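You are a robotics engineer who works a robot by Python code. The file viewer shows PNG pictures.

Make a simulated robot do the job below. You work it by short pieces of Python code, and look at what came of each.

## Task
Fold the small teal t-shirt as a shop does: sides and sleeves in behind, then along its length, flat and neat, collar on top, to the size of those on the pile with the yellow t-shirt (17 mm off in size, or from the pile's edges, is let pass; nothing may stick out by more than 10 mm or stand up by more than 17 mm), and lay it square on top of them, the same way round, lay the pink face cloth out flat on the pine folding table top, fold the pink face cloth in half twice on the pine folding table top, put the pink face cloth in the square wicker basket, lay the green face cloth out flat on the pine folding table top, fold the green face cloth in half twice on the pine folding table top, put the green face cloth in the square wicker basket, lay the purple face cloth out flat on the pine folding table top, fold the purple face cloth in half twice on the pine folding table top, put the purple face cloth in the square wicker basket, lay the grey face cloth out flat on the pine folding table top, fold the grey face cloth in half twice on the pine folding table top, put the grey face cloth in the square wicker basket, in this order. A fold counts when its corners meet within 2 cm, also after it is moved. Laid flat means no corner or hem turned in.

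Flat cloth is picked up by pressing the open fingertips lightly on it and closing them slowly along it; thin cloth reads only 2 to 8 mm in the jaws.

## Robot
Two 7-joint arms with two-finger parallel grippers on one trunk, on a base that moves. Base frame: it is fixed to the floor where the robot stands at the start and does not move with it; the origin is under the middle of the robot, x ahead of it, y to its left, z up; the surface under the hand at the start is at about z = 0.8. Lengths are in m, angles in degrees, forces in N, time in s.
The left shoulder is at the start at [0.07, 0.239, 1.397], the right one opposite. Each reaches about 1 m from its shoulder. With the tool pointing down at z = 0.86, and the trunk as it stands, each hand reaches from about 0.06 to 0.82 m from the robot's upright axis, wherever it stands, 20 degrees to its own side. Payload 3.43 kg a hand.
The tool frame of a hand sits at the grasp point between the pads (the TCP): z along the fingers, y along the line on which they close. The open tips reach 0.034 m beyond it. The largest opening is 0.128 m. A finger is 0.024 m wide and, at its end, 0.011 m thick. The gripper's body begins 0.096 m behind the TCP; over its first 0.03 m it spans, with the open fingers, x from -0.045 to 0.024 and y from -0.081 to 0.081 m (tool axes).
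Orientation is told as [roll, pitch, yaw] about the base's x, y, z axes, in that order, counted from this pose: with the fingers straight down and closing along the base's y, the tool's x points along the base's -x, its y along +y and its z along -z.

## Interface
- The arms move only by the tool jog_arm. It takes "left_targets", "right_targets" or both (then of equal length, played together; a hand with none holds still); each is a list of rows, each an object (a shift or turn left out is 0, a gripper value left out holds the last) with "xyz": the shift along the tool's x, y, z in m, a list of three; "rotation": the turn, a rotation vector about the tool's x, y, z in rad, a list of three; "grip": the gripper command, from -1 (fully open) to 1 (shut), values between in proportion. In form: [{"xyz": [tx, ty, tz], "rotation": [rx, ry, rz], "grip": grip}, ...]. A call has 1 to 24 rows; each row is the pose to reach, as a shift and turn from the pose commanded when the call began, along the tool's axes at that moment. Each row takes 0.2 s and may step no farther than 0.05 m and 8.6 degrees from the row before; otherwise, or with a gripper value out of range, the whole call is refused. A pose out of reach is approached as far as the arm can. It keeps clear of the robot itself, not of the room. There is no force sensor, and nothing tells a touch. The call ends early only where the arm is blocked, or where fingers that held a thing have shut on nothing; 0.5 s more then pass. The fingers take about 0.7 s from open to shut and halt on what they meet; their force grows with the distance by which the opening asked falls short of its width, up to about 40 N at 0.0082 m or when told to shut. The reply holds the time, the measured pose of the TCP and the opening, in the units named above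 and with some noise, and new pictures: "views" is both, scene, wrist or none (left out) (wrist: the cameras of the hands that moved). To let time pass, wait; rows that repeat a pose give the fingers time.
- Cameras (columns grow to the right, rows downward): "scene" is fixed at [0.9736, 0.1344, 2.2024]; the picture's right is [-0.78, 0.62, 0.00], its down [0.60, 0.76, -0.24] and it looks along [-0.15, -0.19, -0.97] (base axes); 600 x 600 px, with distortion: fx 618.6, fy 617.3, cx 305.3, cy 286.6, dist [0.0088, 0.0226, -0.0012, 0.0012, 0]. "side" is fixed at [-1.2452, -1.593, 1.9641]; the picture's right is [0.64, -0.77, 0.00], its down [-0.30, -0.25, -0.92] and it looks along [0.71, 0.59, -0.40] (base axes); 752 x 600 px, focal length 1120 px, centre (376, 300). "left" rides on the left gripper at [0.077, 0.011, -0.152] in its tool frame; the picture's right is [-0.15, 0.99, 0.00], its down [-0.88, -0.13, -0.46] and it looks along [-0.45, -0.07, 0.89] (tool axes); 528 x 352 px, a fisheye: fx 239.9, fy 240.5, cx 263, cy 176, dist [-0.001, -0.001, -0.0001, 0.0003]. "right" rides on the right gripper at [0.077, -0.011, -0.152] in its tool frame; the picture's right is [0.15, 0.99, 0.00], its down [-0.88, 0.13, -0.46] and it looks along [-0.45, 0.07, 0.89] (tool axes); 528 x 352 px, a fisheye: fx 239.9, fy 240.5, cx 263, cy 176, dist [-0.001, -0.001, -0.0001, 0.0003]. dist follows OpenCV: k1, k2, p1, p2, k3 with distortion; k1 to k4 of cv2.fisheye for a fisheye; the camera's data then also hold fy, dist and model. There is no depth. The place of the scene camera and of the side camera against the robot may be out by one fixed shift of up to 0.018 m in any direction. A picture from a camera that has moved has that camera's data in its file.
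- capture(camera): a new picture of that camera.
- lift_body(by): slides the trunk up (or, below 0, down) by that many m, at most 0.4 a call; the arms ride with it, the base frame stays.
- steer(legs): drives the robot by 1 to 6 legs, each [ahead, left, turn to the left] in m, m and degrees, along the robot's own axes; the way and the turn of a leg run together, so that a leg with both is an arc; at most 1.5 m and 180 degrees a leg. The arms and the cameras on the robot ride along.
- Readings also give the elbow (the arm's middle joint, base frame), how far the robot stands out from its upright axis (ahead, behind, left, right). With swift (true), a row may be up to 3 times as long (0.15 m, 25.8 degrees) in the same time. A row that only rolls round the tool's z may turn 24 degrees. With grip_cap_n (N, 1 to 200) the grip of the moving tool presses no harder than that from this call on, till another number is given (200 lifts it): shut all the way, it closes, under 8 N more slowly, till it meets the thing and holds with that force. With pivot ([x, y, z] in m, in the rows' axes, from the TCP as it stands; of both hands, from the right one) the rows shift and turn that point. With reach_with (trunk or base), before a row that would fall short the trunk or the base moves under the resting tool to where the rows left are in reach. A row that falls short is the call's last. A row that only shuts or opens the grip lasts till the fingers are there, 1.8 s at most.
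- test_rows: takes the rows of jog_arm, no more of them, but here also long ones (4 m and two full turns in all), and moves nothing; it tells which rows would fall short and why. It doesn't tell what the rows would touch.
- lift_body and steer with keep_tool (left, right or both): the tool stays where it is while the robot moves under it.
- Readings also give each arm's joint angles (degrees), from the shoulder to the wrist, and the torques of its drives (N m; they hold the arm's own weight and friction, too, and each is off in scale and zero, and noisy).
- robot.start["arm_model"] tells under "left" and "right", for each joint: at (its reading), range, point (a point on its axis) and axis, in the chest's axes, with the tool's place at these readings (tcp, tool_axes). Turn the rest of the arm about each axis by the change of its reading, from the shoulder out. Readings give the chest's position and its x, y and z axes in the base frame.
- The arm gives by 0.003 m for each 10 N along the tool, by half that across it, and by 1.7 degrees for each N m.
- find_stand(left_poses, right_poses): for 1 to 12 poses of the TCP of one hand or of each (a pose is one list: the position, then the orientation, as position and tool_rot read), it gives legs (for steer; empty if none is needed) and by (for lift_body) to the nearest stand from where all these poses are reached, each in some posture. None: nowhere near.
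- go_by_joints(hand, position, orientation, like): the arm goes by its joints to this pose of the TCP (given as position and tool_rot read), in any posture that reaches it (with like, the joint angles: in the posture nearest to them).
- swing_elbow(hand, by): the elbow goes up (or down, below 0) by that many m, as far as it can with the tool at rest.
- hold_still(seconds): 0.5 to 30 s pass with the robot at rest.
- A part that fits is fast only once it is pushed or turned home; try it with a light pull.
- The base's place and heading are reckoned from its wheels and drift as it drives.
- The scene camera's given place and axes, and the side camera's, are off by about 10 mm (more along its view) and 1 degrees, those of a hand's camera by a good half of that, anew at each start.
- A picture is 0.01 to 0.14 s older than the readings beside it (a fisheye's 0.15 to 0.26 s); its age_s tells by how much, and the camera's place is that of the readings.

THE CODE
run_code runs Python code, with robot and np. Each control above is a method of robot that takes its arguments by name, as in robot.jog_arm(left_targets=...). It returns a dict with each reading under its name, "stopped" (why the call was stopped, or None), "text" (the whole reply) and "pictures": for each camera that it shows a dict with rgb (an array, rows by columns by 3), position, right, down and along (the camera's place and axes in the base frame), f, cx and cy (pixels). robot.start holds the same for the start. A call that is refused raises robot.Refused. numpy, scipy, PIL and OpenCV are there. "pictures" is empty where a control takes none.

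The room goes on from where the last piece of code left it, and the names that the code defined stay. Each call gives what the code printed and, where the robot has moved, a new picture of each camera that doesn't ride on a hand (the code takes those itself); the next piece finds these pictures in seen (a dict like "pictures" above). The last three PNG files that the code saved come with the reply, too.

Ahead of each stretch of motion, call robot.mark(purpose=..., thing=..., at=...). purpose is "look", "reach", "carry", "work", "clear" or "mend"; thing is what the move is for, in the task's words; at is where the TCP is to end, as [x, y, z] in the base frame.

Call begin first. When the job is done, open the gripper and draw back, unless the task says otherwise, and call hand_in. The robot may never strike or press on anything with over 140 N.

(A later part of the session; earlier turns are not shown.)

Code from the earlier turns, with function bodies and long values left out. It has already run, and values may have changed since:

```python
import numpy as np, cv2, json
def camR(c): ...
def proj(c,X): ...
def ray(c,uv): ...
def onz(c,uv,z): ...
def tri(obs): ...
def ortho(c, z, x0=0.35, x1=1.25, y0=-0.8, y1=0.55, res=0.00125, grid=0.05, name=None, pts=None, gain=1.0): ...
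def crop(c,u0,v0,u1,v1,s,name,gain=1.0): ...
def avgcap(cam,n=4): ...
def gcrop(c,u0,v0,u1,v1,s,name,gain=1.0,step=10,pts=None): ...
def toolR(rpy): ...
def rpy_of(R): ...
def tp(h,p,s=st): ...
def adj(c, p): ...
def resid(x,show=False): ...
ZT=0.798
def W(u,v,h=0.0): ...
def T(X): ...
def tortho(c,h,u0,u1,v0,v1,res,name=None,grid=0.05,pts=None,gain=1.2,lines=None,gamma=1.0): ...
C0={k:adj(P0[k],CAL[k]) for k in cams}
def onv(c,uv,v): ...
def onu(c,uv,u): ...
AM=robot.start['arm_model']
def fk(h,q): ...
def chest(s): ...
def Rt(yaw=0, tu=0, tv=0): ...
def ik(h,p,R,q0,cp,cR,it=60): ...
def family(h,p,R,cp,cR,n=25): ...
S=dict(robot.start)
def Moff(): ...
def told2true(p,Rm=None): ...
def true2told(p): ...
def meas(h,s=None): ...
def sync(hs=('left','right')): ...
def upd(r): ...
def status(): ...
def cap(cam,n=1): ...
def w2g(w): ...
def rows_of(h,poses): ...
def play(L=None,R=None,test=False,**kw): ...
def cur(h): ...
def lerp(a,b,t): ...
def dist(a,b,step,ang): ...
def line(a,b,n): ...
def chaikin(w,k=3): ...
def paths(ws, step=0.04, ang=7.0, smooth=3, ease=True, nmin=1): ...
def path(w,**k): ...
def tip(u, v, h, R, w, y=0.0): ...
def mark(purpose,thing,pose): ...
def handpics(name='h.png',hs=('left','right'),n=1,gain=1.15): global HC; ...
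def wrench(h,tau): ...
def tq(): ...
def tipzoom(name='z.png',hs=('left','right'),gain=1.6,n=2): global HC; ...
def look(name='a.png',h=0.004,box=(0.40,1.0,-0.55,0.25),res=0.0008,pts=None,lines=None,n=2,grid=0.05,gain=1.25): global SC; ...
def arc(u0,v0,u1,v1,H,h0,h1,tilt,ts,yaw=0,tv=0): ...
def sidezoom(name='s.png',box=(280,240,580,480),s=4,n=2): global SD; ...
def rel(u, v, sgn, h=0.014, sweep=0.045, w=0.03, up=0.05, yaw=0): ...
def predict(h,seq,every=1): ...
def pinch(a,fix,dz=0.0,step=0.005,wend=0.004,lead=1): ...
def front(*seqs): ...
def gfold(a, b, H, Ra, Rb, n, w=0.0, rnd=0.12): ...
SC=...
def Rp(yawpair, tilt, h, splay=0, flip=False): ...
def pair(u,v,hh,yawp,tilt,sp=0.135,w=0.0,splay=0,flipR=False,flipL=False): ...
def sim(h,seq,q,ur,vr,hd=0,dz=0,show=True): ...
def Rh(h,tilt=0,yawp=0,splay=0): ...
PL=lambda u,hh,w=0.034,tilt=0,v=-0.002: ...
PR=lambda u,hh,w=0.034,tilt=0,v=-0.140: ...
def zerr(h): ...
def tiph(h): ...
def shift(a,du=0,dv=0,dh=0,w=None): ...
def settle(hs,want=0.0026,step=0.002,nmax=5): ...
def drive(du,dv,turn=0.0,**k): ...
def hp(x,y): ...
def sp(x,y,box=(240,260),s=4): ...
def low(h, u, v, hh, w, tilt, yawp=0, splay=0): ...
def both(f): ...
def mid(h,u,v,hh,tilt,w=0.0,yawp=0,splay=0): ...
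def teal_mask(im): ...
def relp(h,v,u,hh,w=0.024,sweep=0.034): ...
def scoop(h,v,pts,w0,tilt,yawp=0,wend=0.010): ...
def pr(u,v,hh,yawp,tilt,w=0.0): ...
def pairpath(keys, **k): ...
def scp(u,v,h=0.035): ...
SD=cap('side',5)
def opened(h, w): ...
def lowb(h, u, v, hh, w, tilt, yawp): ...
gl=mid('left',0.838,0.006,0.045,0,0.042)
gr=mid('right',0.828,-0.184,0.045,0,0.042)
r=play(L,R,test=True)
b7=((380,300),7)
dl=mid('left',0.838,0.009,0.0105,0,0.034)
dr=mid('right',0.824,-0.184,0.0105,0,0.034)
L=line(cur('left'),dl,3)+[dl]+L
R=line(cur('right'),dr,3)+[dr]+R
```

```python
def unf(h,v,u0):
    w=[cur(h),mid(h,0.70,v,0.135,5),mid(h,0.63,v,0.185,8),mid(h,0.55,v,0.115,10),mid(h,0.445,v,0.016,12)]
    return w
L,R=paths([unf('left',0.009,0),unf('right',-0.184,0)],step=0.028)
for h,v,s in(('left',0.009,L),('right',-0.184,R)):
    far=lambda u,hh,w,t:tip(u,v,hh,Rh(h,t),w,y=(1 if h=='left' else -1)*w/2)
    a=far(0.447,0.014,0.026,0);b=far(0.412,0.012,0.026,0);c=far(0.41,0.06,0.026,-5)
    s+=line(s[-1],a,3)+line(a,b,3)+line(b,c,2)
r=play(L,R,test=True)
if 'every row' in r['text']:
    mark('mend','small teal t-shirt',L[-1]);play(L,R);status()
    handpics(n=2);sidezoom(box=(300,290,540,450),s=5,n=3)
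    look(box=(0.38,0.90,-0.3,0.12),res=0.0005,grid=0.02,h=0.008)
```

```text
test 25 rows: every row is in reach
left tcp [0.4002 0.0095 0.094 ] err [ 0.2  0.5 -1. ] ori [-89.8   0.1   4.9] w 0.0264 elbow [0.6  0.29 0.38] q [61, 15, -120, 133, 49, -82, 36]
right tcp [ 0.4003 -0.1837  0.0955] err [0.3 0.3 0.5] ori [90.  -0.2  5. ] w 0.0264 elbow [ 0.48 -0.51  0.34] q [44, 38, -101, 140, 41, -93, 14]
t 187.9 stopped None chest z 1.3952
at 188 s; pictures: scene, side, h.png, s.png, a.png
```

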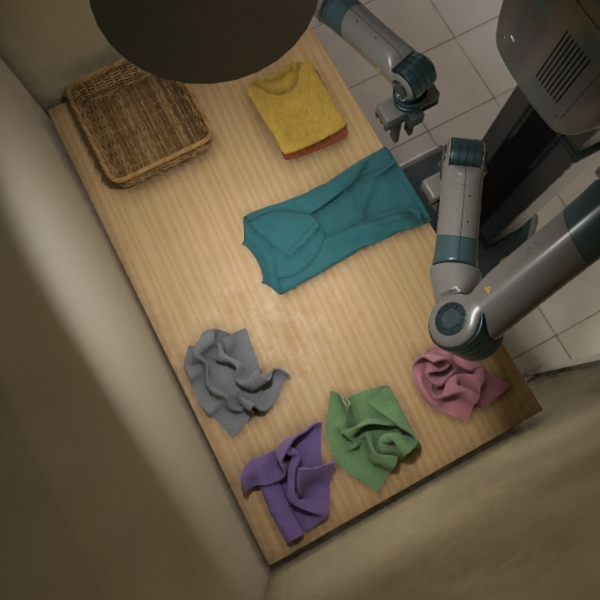

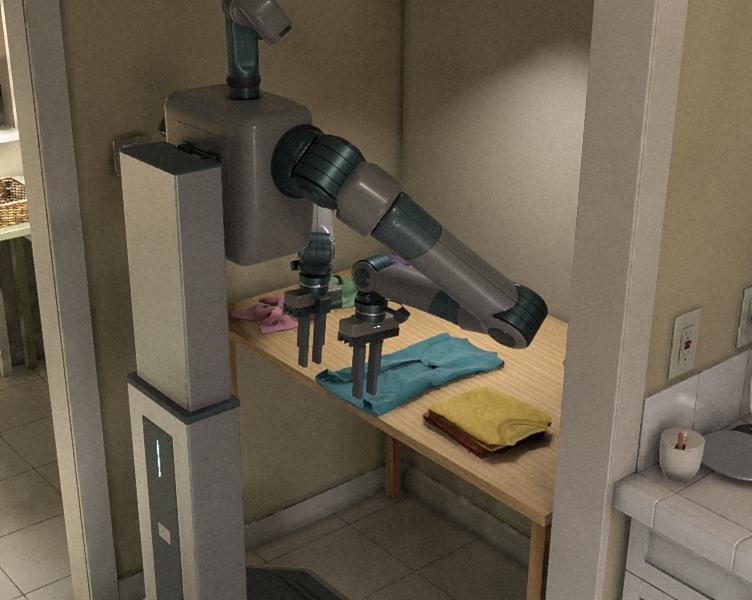

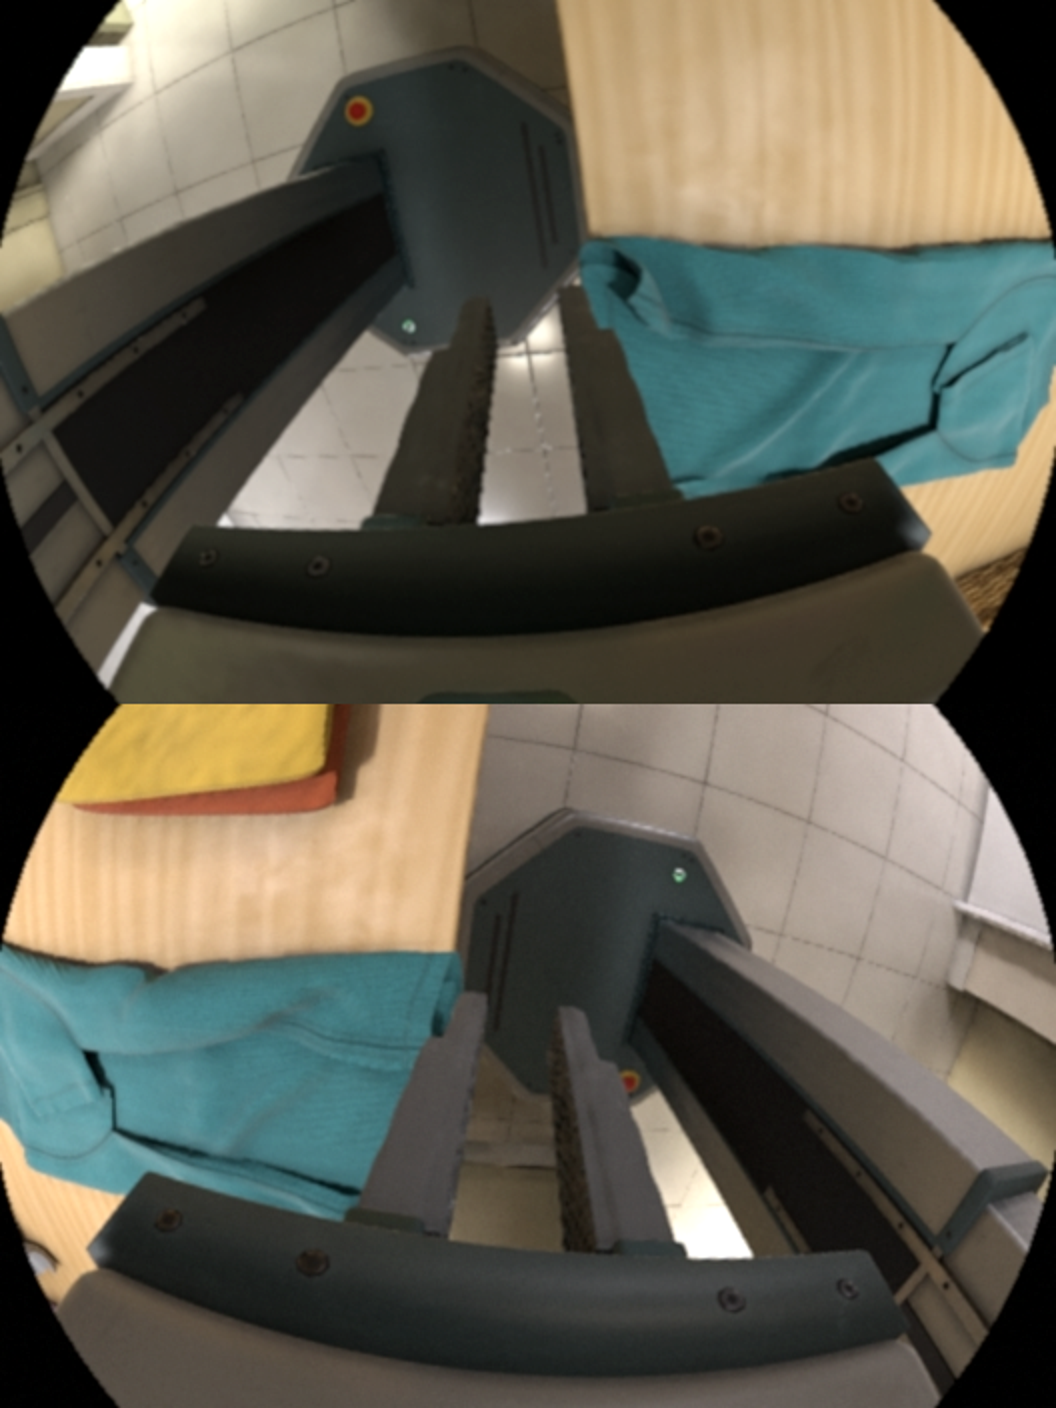

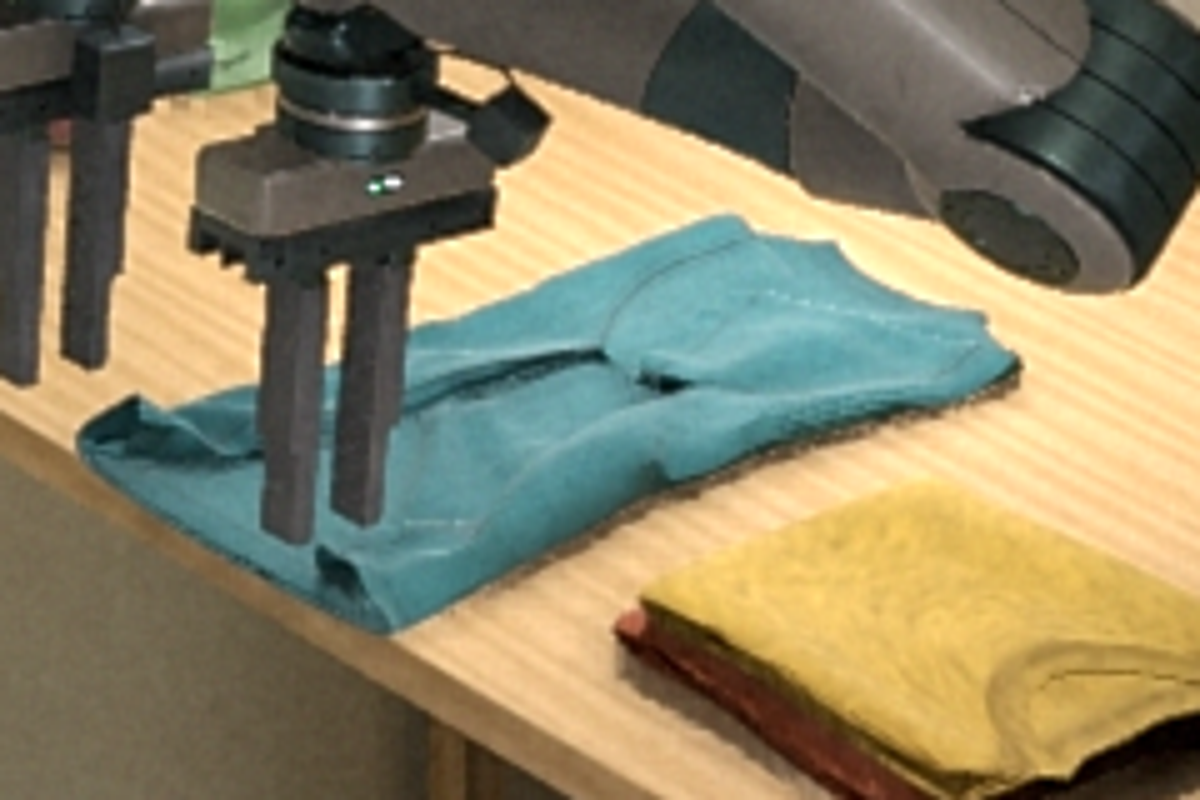

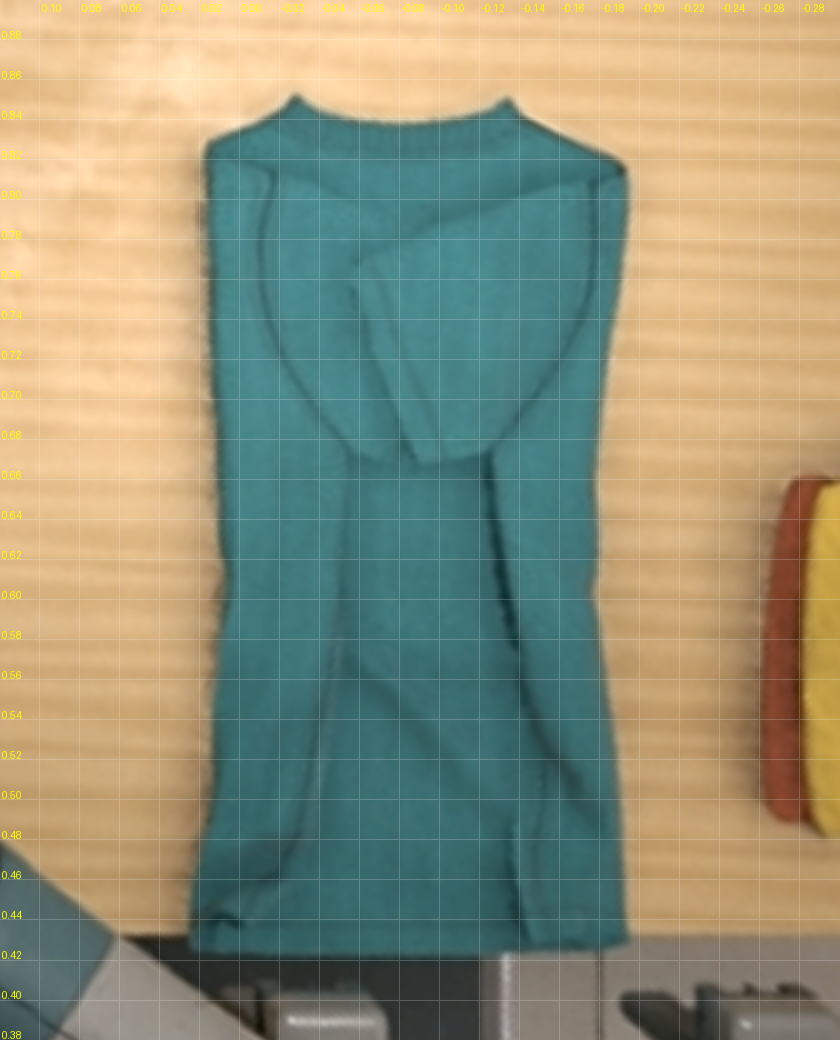

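```python
import inspect
status()
look('a.png',0.005,box=(0.38,0.92,-0.33,0.21),res=0.0007)
```

```text
left tcp [0.4002 0.0095 0.094 ] err [ 0.2  0.5 -1. ] ori [-89.8   0.1   4.9] w 0.0264 elbow [0.6  0.29 0.38] q [61, 15, -120, 133, 49, -82, 36]
right tcp [ 0.4003 -0.1837  0.0955] err [0.3 0.3 0.5] ori [90.  -0.2  5. ] w 0.0264 elbow [ 0.48 -0.51  0.34] q [44, 38, -101, 140, 41, -93, 14]
t 187.9 stopped None chest z 1.3952
at 188 s; pictures: a.png
```

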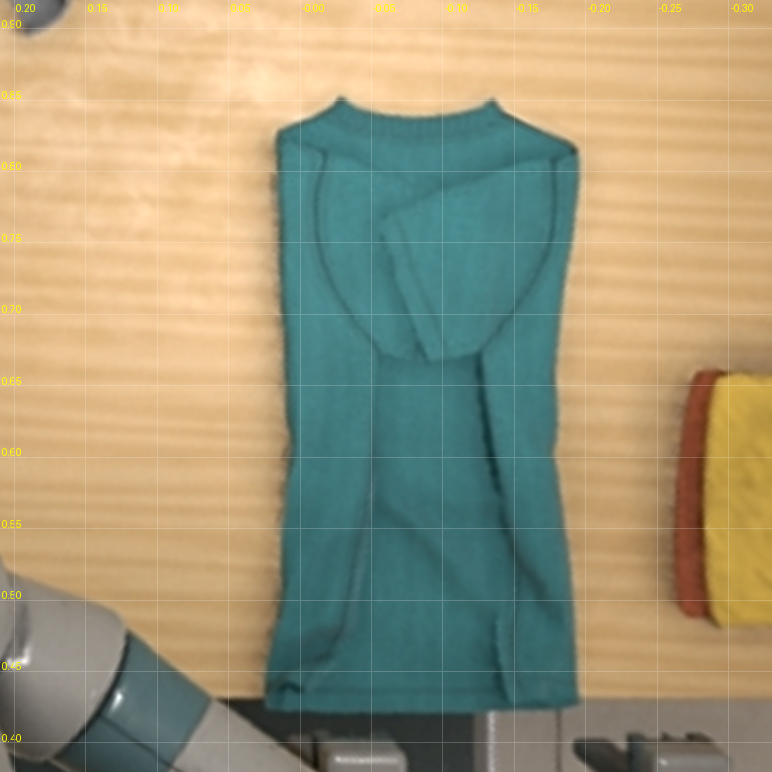

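```python
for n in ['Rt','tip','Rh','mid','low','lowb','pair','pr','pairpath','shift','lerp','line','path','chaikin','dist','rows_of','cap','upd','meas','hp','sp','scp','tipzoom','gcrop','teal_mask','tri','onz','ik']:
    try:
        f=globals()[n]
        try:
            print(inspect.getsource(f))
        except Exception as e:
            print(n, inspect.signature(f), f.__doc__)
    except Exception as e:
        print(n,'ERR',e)
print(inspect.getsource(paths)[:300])
handpics(n=2)
sidezoom()
```

```text
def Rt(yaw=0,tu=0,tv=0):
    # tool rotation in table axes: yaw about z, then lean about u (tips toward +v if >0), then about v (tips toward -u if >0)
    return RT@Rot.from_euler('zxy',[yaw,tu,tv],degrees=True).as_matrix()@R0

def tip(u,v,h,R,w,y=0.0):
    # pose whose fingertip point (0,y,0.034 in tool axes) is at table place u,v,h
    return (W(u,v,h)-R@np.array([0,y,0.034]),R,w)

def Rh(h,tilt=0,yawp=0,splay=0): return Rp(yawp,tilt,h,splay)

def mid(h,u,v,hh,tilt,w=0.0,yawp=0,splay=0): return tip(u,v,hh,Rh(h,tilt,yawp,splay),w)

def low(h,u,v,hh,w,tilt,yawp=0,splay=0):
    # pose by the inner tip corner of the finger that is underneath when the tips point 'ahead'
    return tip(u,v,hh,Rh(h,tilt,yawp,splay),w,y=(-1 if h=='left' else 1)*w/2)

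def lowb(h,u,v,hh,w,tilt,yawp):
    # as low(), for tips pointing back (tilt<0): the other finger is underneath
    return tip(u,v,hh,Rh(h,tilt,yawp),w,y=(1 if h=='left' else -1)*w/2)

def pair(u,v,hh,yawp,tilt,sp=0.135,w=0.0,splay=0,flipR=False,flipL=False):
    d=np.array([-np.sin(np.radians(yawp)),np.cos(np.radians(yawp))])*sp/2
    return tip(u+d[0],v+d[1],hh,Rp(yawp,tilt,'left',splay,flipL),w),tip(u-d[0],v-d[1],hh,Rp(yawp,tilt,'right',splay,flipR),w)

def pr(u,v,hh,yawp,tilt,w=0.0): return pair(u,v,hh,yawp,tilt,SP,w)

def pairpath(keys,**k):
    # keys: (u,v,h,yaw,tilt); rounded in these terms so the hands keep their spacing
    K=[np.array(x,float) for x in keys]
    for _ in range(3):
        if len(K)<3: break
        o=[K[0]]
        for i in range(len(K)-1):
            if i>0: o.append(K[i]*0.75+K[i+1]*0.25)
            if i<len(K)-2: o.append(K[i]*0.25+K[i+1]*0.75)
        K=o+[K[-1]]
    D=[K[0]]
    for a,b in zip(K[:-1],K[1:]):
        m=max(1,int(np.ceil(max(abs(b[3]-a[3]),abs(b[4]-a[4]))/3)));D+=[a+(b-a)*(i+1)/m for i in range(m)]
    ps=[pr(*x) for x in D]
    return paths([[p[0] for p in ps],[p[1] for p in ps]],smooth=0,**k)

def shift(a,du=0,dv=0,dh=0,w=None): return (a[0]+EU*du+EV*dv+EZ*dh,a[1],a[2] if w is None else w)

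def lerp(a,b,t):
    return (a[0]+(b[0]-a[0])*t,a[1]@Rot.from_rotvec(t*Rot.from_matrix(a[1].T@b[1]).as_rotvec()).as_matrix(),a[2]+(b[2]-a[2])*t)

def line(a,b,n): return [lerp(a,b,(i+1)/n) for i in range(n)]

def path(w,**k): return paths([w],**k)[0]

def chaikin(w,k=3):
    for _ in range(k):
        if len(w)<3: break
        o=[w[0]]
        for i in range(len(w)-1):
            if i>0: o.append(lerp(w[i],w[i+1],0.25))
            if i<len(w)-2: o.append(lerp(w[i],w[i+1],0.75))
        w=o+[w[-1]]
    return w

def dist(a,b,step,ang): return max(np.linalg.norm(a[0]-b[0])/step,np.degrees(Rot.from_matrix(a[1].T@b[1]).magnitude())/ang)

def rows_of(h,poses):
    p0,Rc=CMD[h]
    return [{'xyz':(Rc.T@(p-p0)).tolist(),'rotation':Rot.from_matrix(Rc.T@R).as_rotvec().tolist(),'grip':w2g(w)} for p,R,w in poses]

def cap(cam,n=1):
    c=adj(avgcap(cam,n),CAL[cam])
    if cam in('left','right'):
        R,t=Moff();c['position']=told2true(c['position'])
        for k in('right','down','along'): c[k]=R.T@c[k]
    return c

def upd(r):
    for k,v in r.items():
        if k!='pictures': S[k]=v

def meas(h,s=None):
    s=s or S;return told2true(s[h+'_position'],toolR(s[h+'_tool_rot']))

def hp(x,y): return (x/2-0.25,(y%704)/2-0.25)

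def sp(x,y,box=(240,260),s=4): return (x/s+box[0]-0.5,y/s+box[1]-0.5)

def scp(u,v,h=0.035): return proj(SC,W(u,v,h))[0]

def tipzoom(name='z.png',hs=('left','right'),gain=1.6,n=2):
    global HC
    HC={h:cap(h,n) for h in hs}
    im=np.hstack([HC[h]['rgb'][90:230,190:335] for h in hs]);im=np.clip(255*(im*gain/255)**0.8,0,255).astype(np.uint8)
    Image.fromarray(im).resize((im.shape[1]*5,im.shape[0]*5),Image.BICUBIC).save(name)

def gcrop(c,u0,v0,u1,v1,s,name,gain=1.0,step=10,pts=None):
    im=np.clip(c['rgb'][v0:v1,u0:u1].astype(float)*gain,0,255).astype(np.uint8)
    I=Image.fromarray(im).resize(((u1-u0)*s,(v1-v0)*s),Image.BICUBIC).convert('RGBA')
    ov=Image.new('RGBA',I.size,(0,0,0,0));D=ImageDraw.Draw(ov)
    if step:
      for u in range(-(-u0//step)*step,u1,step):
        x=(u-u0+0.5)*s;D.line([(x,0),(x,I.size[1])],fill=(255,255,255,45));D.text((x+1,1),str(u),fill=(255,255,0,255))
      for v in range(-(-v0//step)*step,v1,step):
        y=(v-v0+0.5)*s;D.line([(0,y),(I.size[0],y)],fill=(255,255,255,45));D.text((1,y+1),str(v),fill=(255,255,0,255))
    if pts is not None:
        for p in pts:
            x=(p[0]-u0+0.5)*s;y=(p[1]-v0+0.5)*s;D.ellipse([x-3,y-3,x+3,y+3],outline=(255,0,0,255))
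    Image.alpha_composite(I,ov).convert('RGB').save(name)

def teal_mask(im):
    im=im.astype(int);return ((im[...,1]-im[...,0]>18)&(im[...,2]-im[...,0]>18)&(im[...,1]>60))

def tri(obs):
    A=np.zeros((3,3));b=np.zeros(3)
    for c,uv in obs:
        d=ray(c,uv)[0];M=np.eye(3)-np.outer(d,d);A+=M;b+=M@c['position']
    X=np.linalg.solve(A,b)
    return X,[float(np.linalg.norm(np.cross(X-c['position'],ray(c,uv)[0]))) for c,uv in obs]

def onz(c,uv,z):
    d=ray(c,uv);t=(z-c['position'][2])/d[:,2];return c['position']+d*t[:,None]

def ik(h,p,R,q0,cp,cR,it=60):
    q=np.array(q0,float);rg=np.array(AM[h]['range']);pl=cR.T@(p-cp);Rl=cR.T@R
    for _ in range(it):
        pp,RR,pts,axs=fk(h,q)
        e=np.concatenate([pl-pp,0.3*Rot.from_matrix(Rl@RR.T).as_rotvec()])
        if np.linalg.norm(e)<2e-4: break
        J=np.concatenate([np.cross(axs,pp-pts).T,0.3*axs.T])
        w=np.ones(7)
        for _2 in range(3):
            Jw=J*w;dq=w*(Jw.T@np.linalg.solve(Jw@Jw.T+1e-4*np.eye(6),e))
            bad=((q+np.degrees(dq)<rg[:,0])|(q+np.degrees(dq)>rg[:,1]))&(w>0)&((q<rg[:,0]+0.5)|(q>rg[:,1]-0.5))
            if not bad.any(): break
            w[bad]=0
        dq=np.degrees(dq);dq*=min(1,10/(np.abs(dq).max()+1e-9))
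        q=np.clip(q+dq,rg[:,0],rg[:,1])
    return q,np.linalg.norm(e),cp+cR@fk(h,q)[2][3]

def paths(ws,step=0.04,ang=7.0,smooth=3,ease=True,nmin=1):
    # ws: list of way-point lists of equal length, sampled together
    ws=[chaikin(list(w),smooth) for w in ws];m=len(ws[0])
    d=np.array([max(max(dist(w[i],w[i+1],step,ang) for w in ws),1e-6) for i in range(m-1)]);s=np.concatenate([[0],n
at 188 s; pictures: h.png, s.png
```

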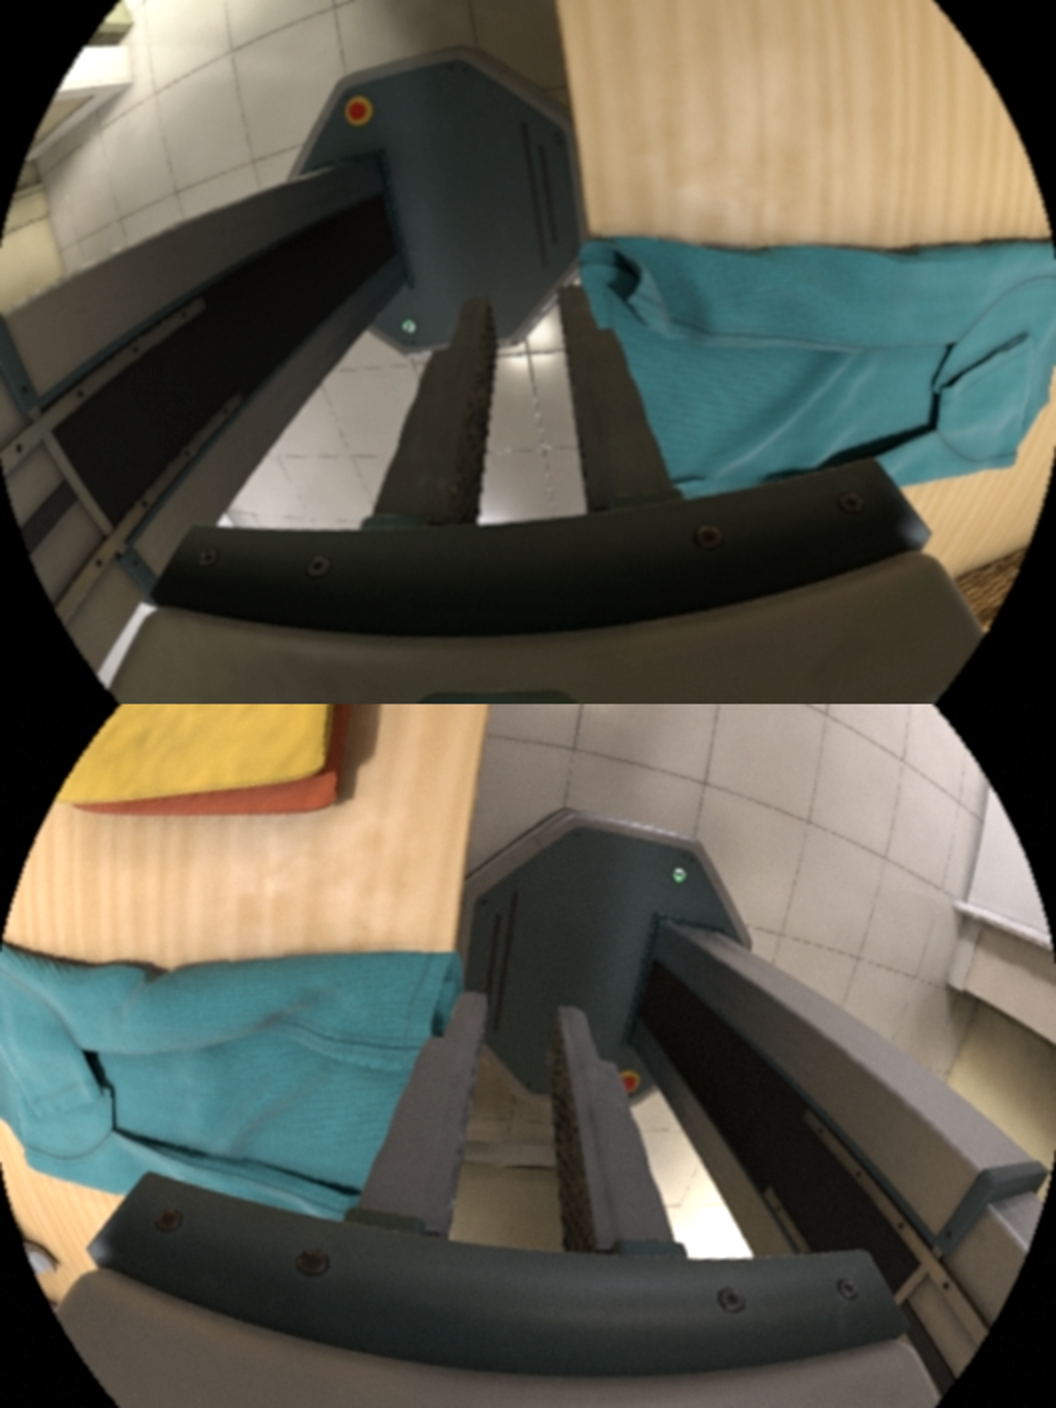

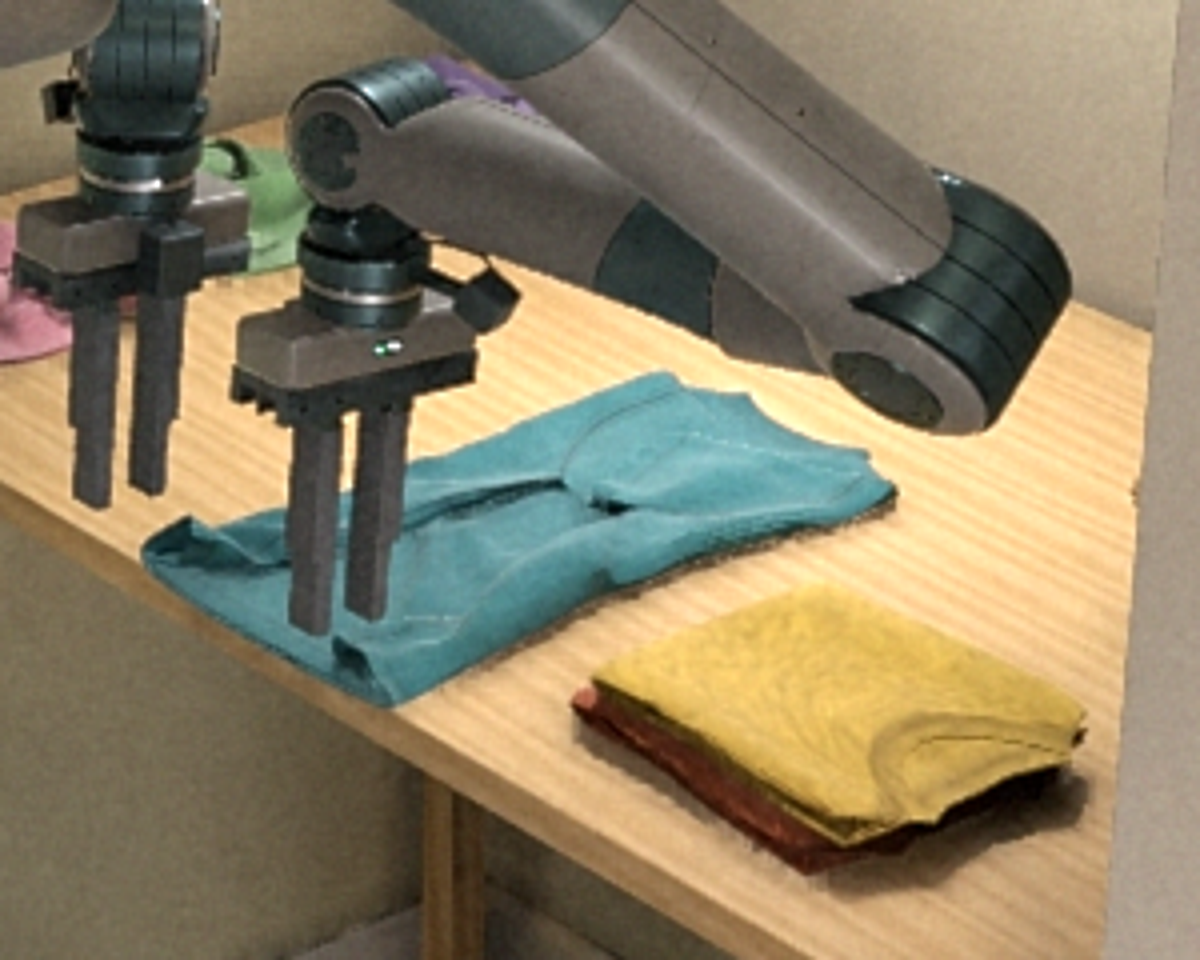

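```python
HC={h:cap(h,4) for h in ('left','right')}
gcrop(HC['left'],275,105,375,195,10,'l.png',1.6,10)
gcrop(HC['right'],135,110,245,200,9,'r.png',1.5,10)
SD=cap('side',5);gcrop(SD,305,350,425,430,9,'s.png',1.6,10)
print(AM['left']['range'],AM['right']['range'])
```

```text
[[-66.0, 170.0], [-23.0, 147.0], [-147.0, 147.0], [20.0, 144.0], [-164.0, 164.0], [-115.0, 115.0], [-172.0, 172.0]] [[-66.0, 170.0], [-23.0, 147.0], [-147.0, 147.0], [20.0, 144.0], [-164.0, 164.0], [-115.0, 115.0], [-172.0, 172.0]]
at 188 s; pictures: l.png, r.png, s.png
```

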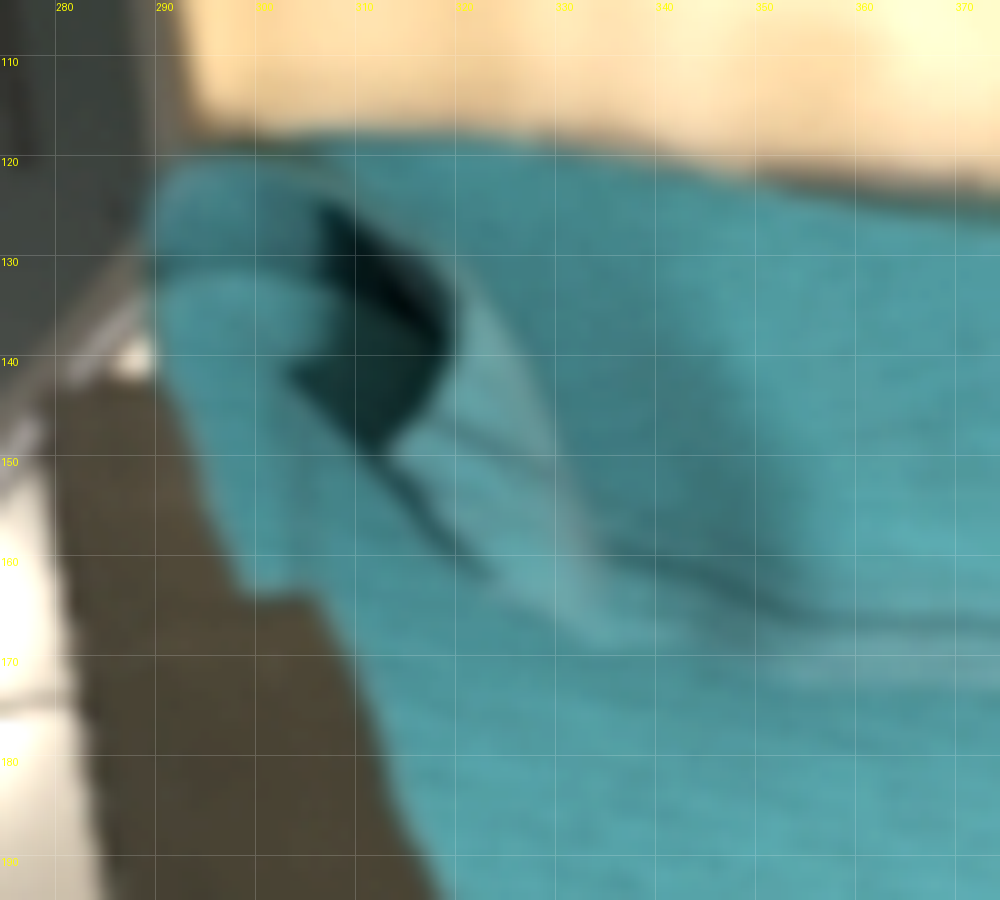

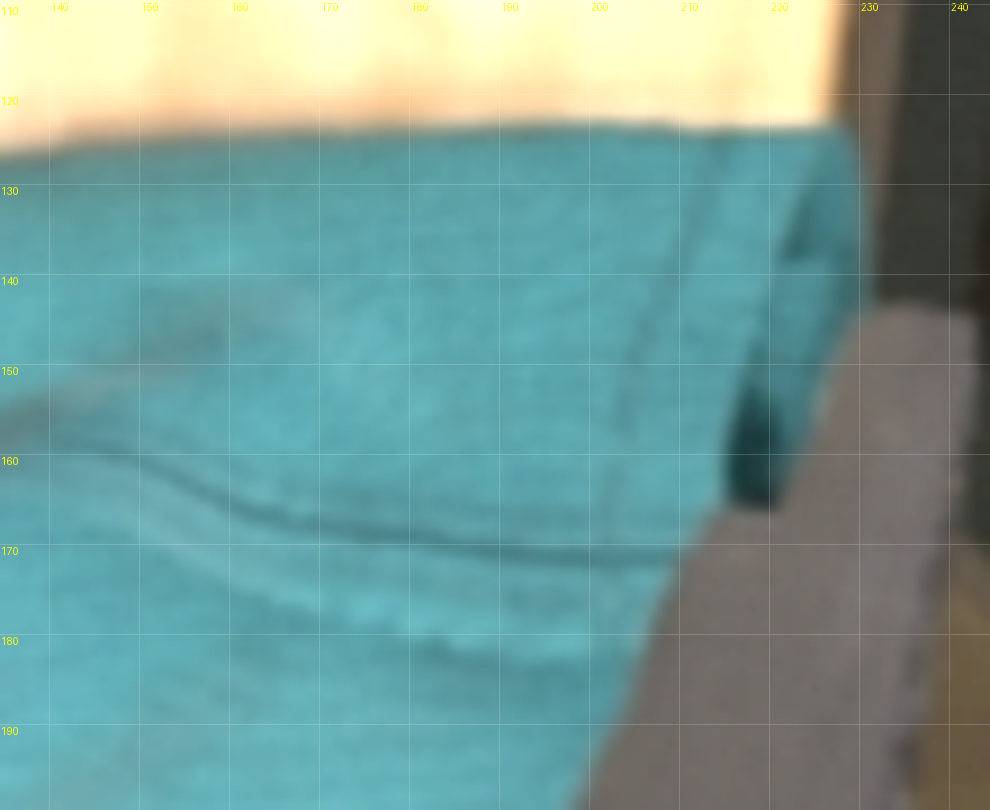

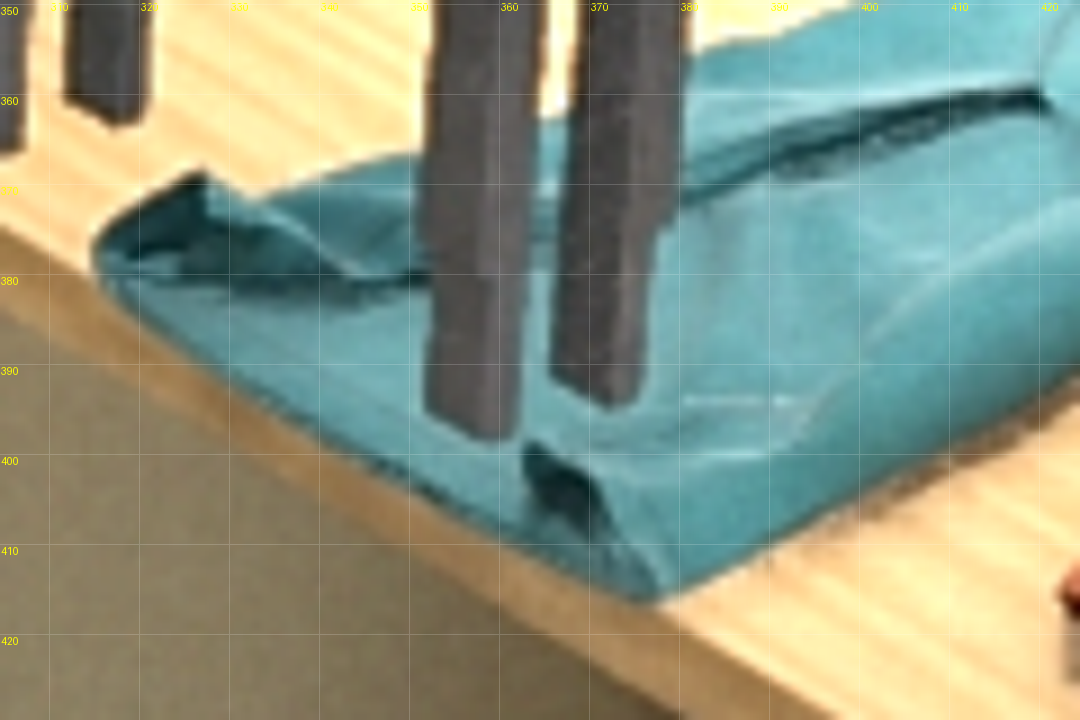

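```python
def show(n,obs):
    X,e=tri(obs);print(n,T(X).round(4),np.round(e,4));return T(X)
L_=HC['left'];R_=HC['right']
a=show('left corner (313,150)',[(L_,(313,150)),(SD,(327,369))])
a=show('left corner (320,136)',[(L_,(320,136)),(SD,(327,369))])
for px in [(313,150),(320,136),(334,168),(307,124),(303,142),(289,130),(292,120),(360,172)]:
    print(px,[T(onz(L_,px,ZT+h)[0])[:2].round(3).tolist() for h in (0.004,0.012,0.025)])
for px in [(214,165),(205,182),(150,172),(227,124),(231,140),(221,166)]:
    print('R',px,[T(onz(R_,px,ZT+h)[0])[:2].round(3).tolist() for h in (0.004,0.012,0.02)])
for px in [(327,369),(363,399),(365,406),(378,416),(315,377),(345,381)]:
    print('S',px,[T(onz(SD,px,ZT+h)[0])[:2].round(3).tolist() for h in (0.004,0.012,0.02,0.03)])
SC=cap('scene',6)
tortho(SC,0.01,0.40,0.56,-0.22,0.05,0.00025,'a.png',grid=0.02,gain=1.9)
tortho(SC,0.01,0.63,0.87,-0.22,0.05,0.00025,'b.png',grid=0.02,gain=1.6)
gcrop(SD,395,325,515,410,9,'s.png',1.4,10)
```

```text
left corner (313,150) [0.441  0.0014 0.0353] [0.0011 0.0011]
left corner (320,136) [0.4489 0.0119 0.0287] [0.0011 0.0011]
(313, 150) [[0.442, -0.011], [0.442, -0.008], [0.441, -0.002]]
(320, 136) [[0.451, 0.004], [0.45, 0.007], [0.448, 0.011]]
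(334, 168) [[0.465, -0.034], [0.463, -0.03], [0.461, -0.023]]
(307, 124) [[0.438, 0.018], [0.438, 0.02], [0.437, 0.024]]
(303, 142) [[0.433, -0.001], [0.432, 0.002], [0.432, 0.007]]
(289, 130) [[0.42, 0.013], [0.42, 0.016], [0.42, 0.02]]
(292, 120) [[0.424, 0.024], [0.424, 0.026], [0.424, 0.029]]
(360, 172) [[0.495, -0.042], [0.492, -0.038], [0.488, -0.031]]
R (214, 165) [[0.435, -0.151], [0.434, -0.155], [0.434, -0.159]]
R (205, 182) [[0.444, -0.129], [0.443, -0.134], [0.442, -0.138]]
R (150, 172) [[0.507, -0.135], [0.504, -0.139], [0.501, -0.144]]
R (227, 124) [[0.426, -0.197], [0.426, -0.199], [0.425, -0.201]]
R (231, 140) [[0.42, -0.181], [0.42, -0.183], [0.42, -0.186]]
R (221, 166) [[0.427, -0.151], [0.427, -0.154], [0.427, -0.158]]
S (327, 369) [[0.48, 0.051], [0.47, 0.038], [0.461, 0.026], [0.449, 0.01]]
S (363, 399) [[0.451, -0.116], [0.442, -0.128], [0.432, -0.139], [0.42, -0.154]]
S (365, 406) [[0.434, -0.144], [0.425, -0.155], [0.415, -0.166], [0.404, -0.181]]
S (378, 416) [[0.427, -0.196], [0.418, -0.207], [0.409, -0.218], [0.397, -0.232]]
S (315, 377) [[0.434, 0.036], [0.425, 0.024], [0.415, 0.011], [0.404, -0.005]]
S (345, 381) [[0.475, -0.023], [0.465, -0.035], [0.455, -0.047], [0.443, -0.063]]
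at 188 s; pictures: a.png, b.png, s.png
```

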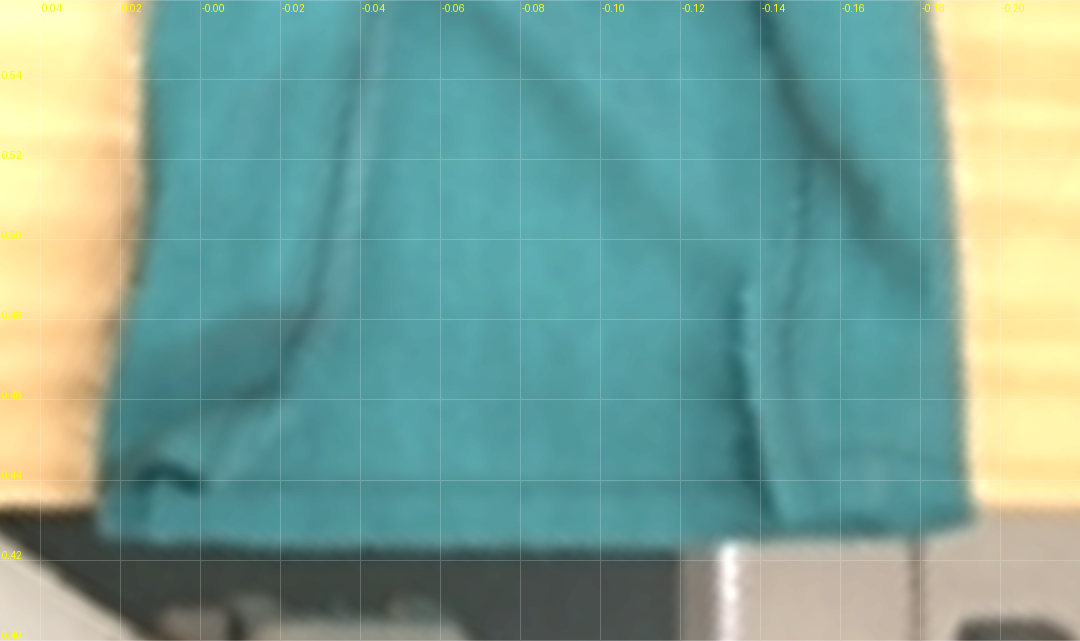

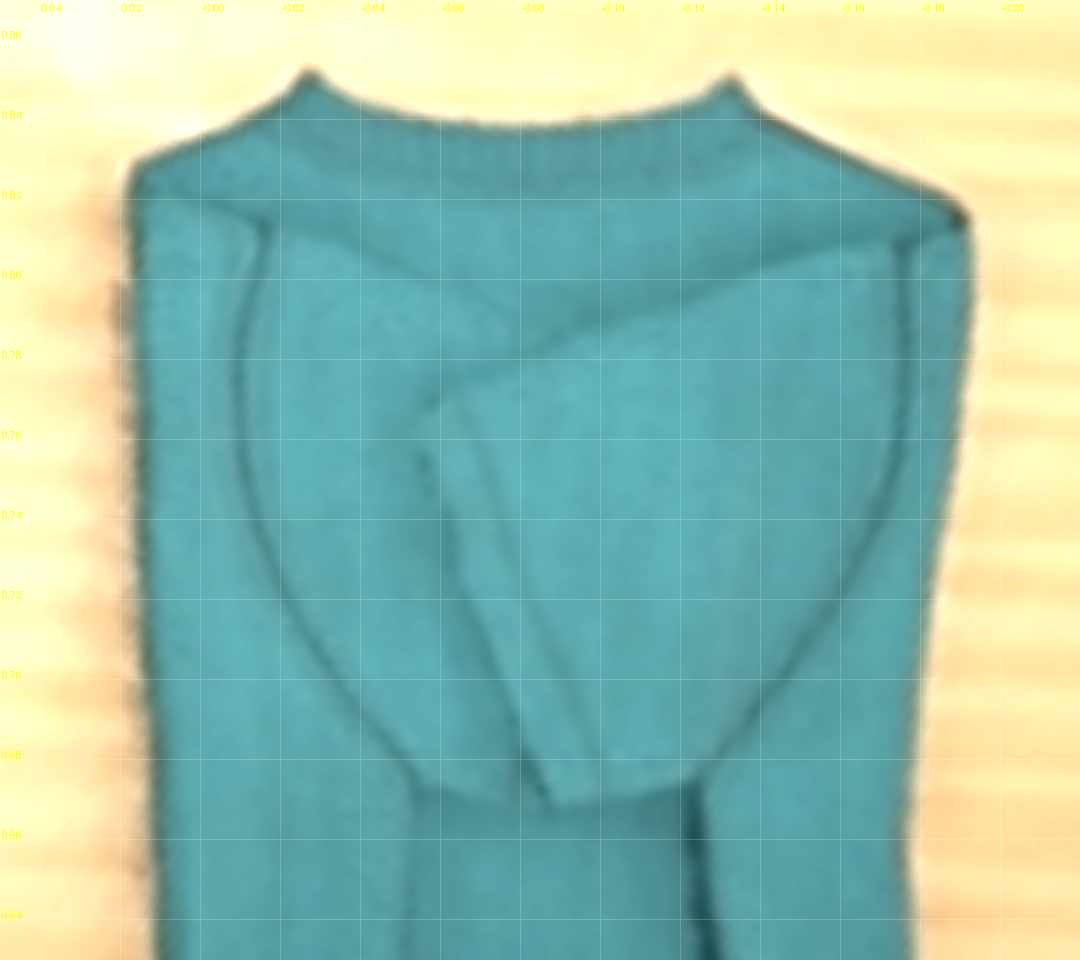

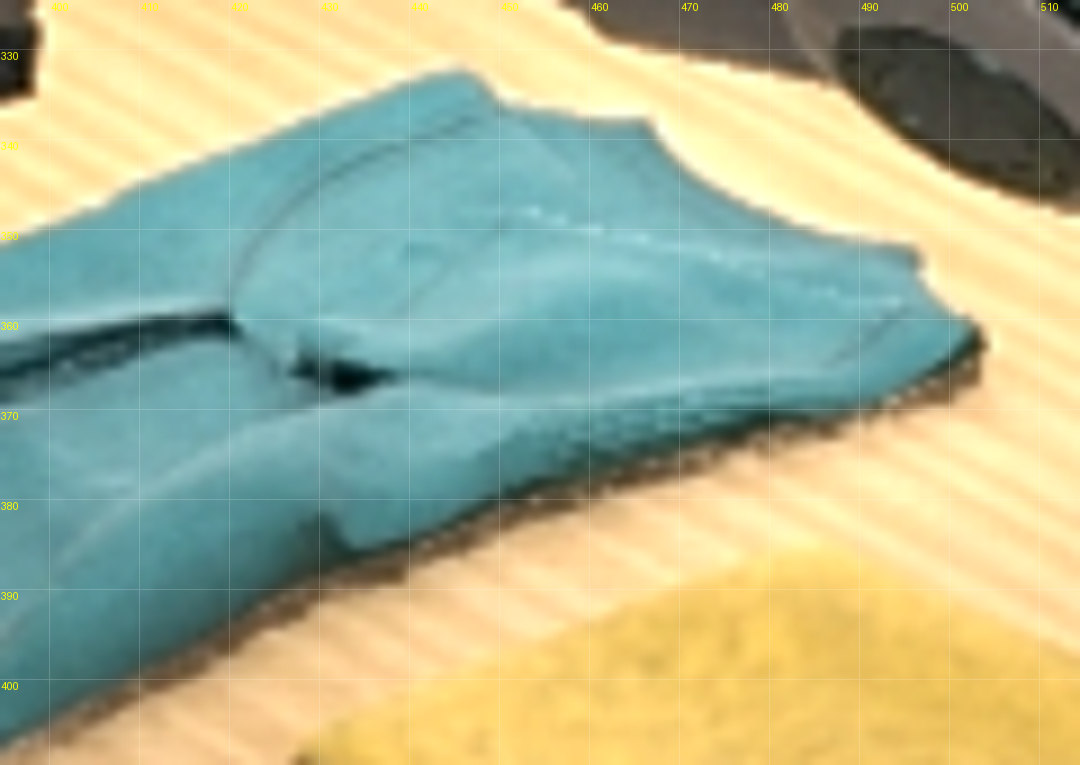

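```python
def refl(p,a,b):
    p,a,b=map(np.array,(p,a,b));d=(b-a)/np.linalg.norm(b-a);q=a+d*((p-a)@d);return 2*q-p
for M in [(0.752,-0.092),(0.768,-0.056),(0.668,-0.087)]:
    print(M,refl(refl(M,(0.815,-0.194),(0.67,-0.179)),(0.83,-0.160),(0.424,-0.166)).round(3))
gl=tip(0.742,-0.076,0.05,Rt(18,0,-5),0.034);gr=tip(0.442,-0.146,0.05,Rt(0,0,0),0.032)
Ls,Rs=paths([[cur('left'),tip(0.58,0.0,0.075,Rt(-35,0,0),0.03),gl],[cur('right'),tip(0.42,-0.175,0.06,Rt(45,0,0),0.03),gr]],step=0.04,ang=8)
predict('left',Ls);predict('right',Rs);r=play(Ls,Rs,test=True)
```

```text
(0.752, -0.092) [ 0.729 -0.042]
(0.768, -0.056) [ 0.736 -0.003]
(0.668, -0.087) [ 0.646 -0.057]
left elbow v range 0.24 0.33 h min 0.38 end [0.6  0.24 0.38] q [59, 8, -89, 82, 55, -81, 93] res 0.0
right elbow v range -0.52 -0.48 h min 0.26 end [ 0.41 -0.48  0.26] q [25, 32, -76, 134, 33, -106, 87] res 0.0001
test 15 rows: every row is in reach
at 188 s; pictures: scene, side
```

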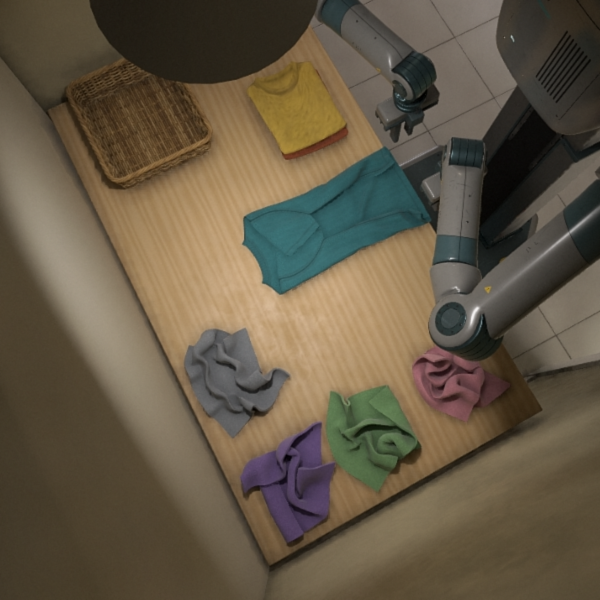

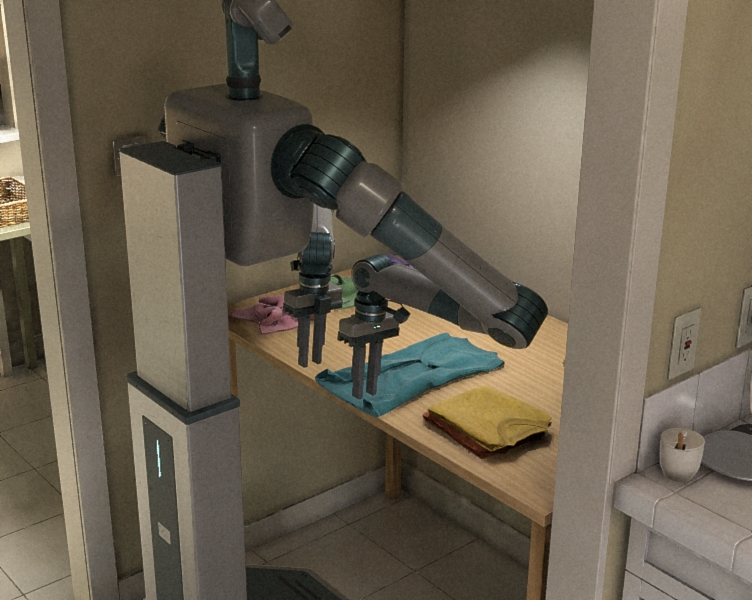

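```python
mark('reach','teal t-shirt',gl);play(Ls,Rs);status();handpics(n=2)
```

```text
left tcp [ 0.7399 -0.0761  0.0825] err [ 0.9 -0.1 -1.4] ori [18.  -0.1 -4.8] w 0.0325 elbow [0.6  0.24 0.38] q [59, 9, -89, 83, 55, -82, 94]
right tcp [ 0.4432 -0.1452  0.0834] err [ 1.2  0.8 -0.6] ori [-0.1 -0.1  0.1] w 0.0322 elbow [ 0.4  -0.47  0.25] q [24, 32, -76, 135, 32, -106, 87]
t 191.9 stopped None chest z 1.3949
at 192 s; pictures: scene, side, h.png
```

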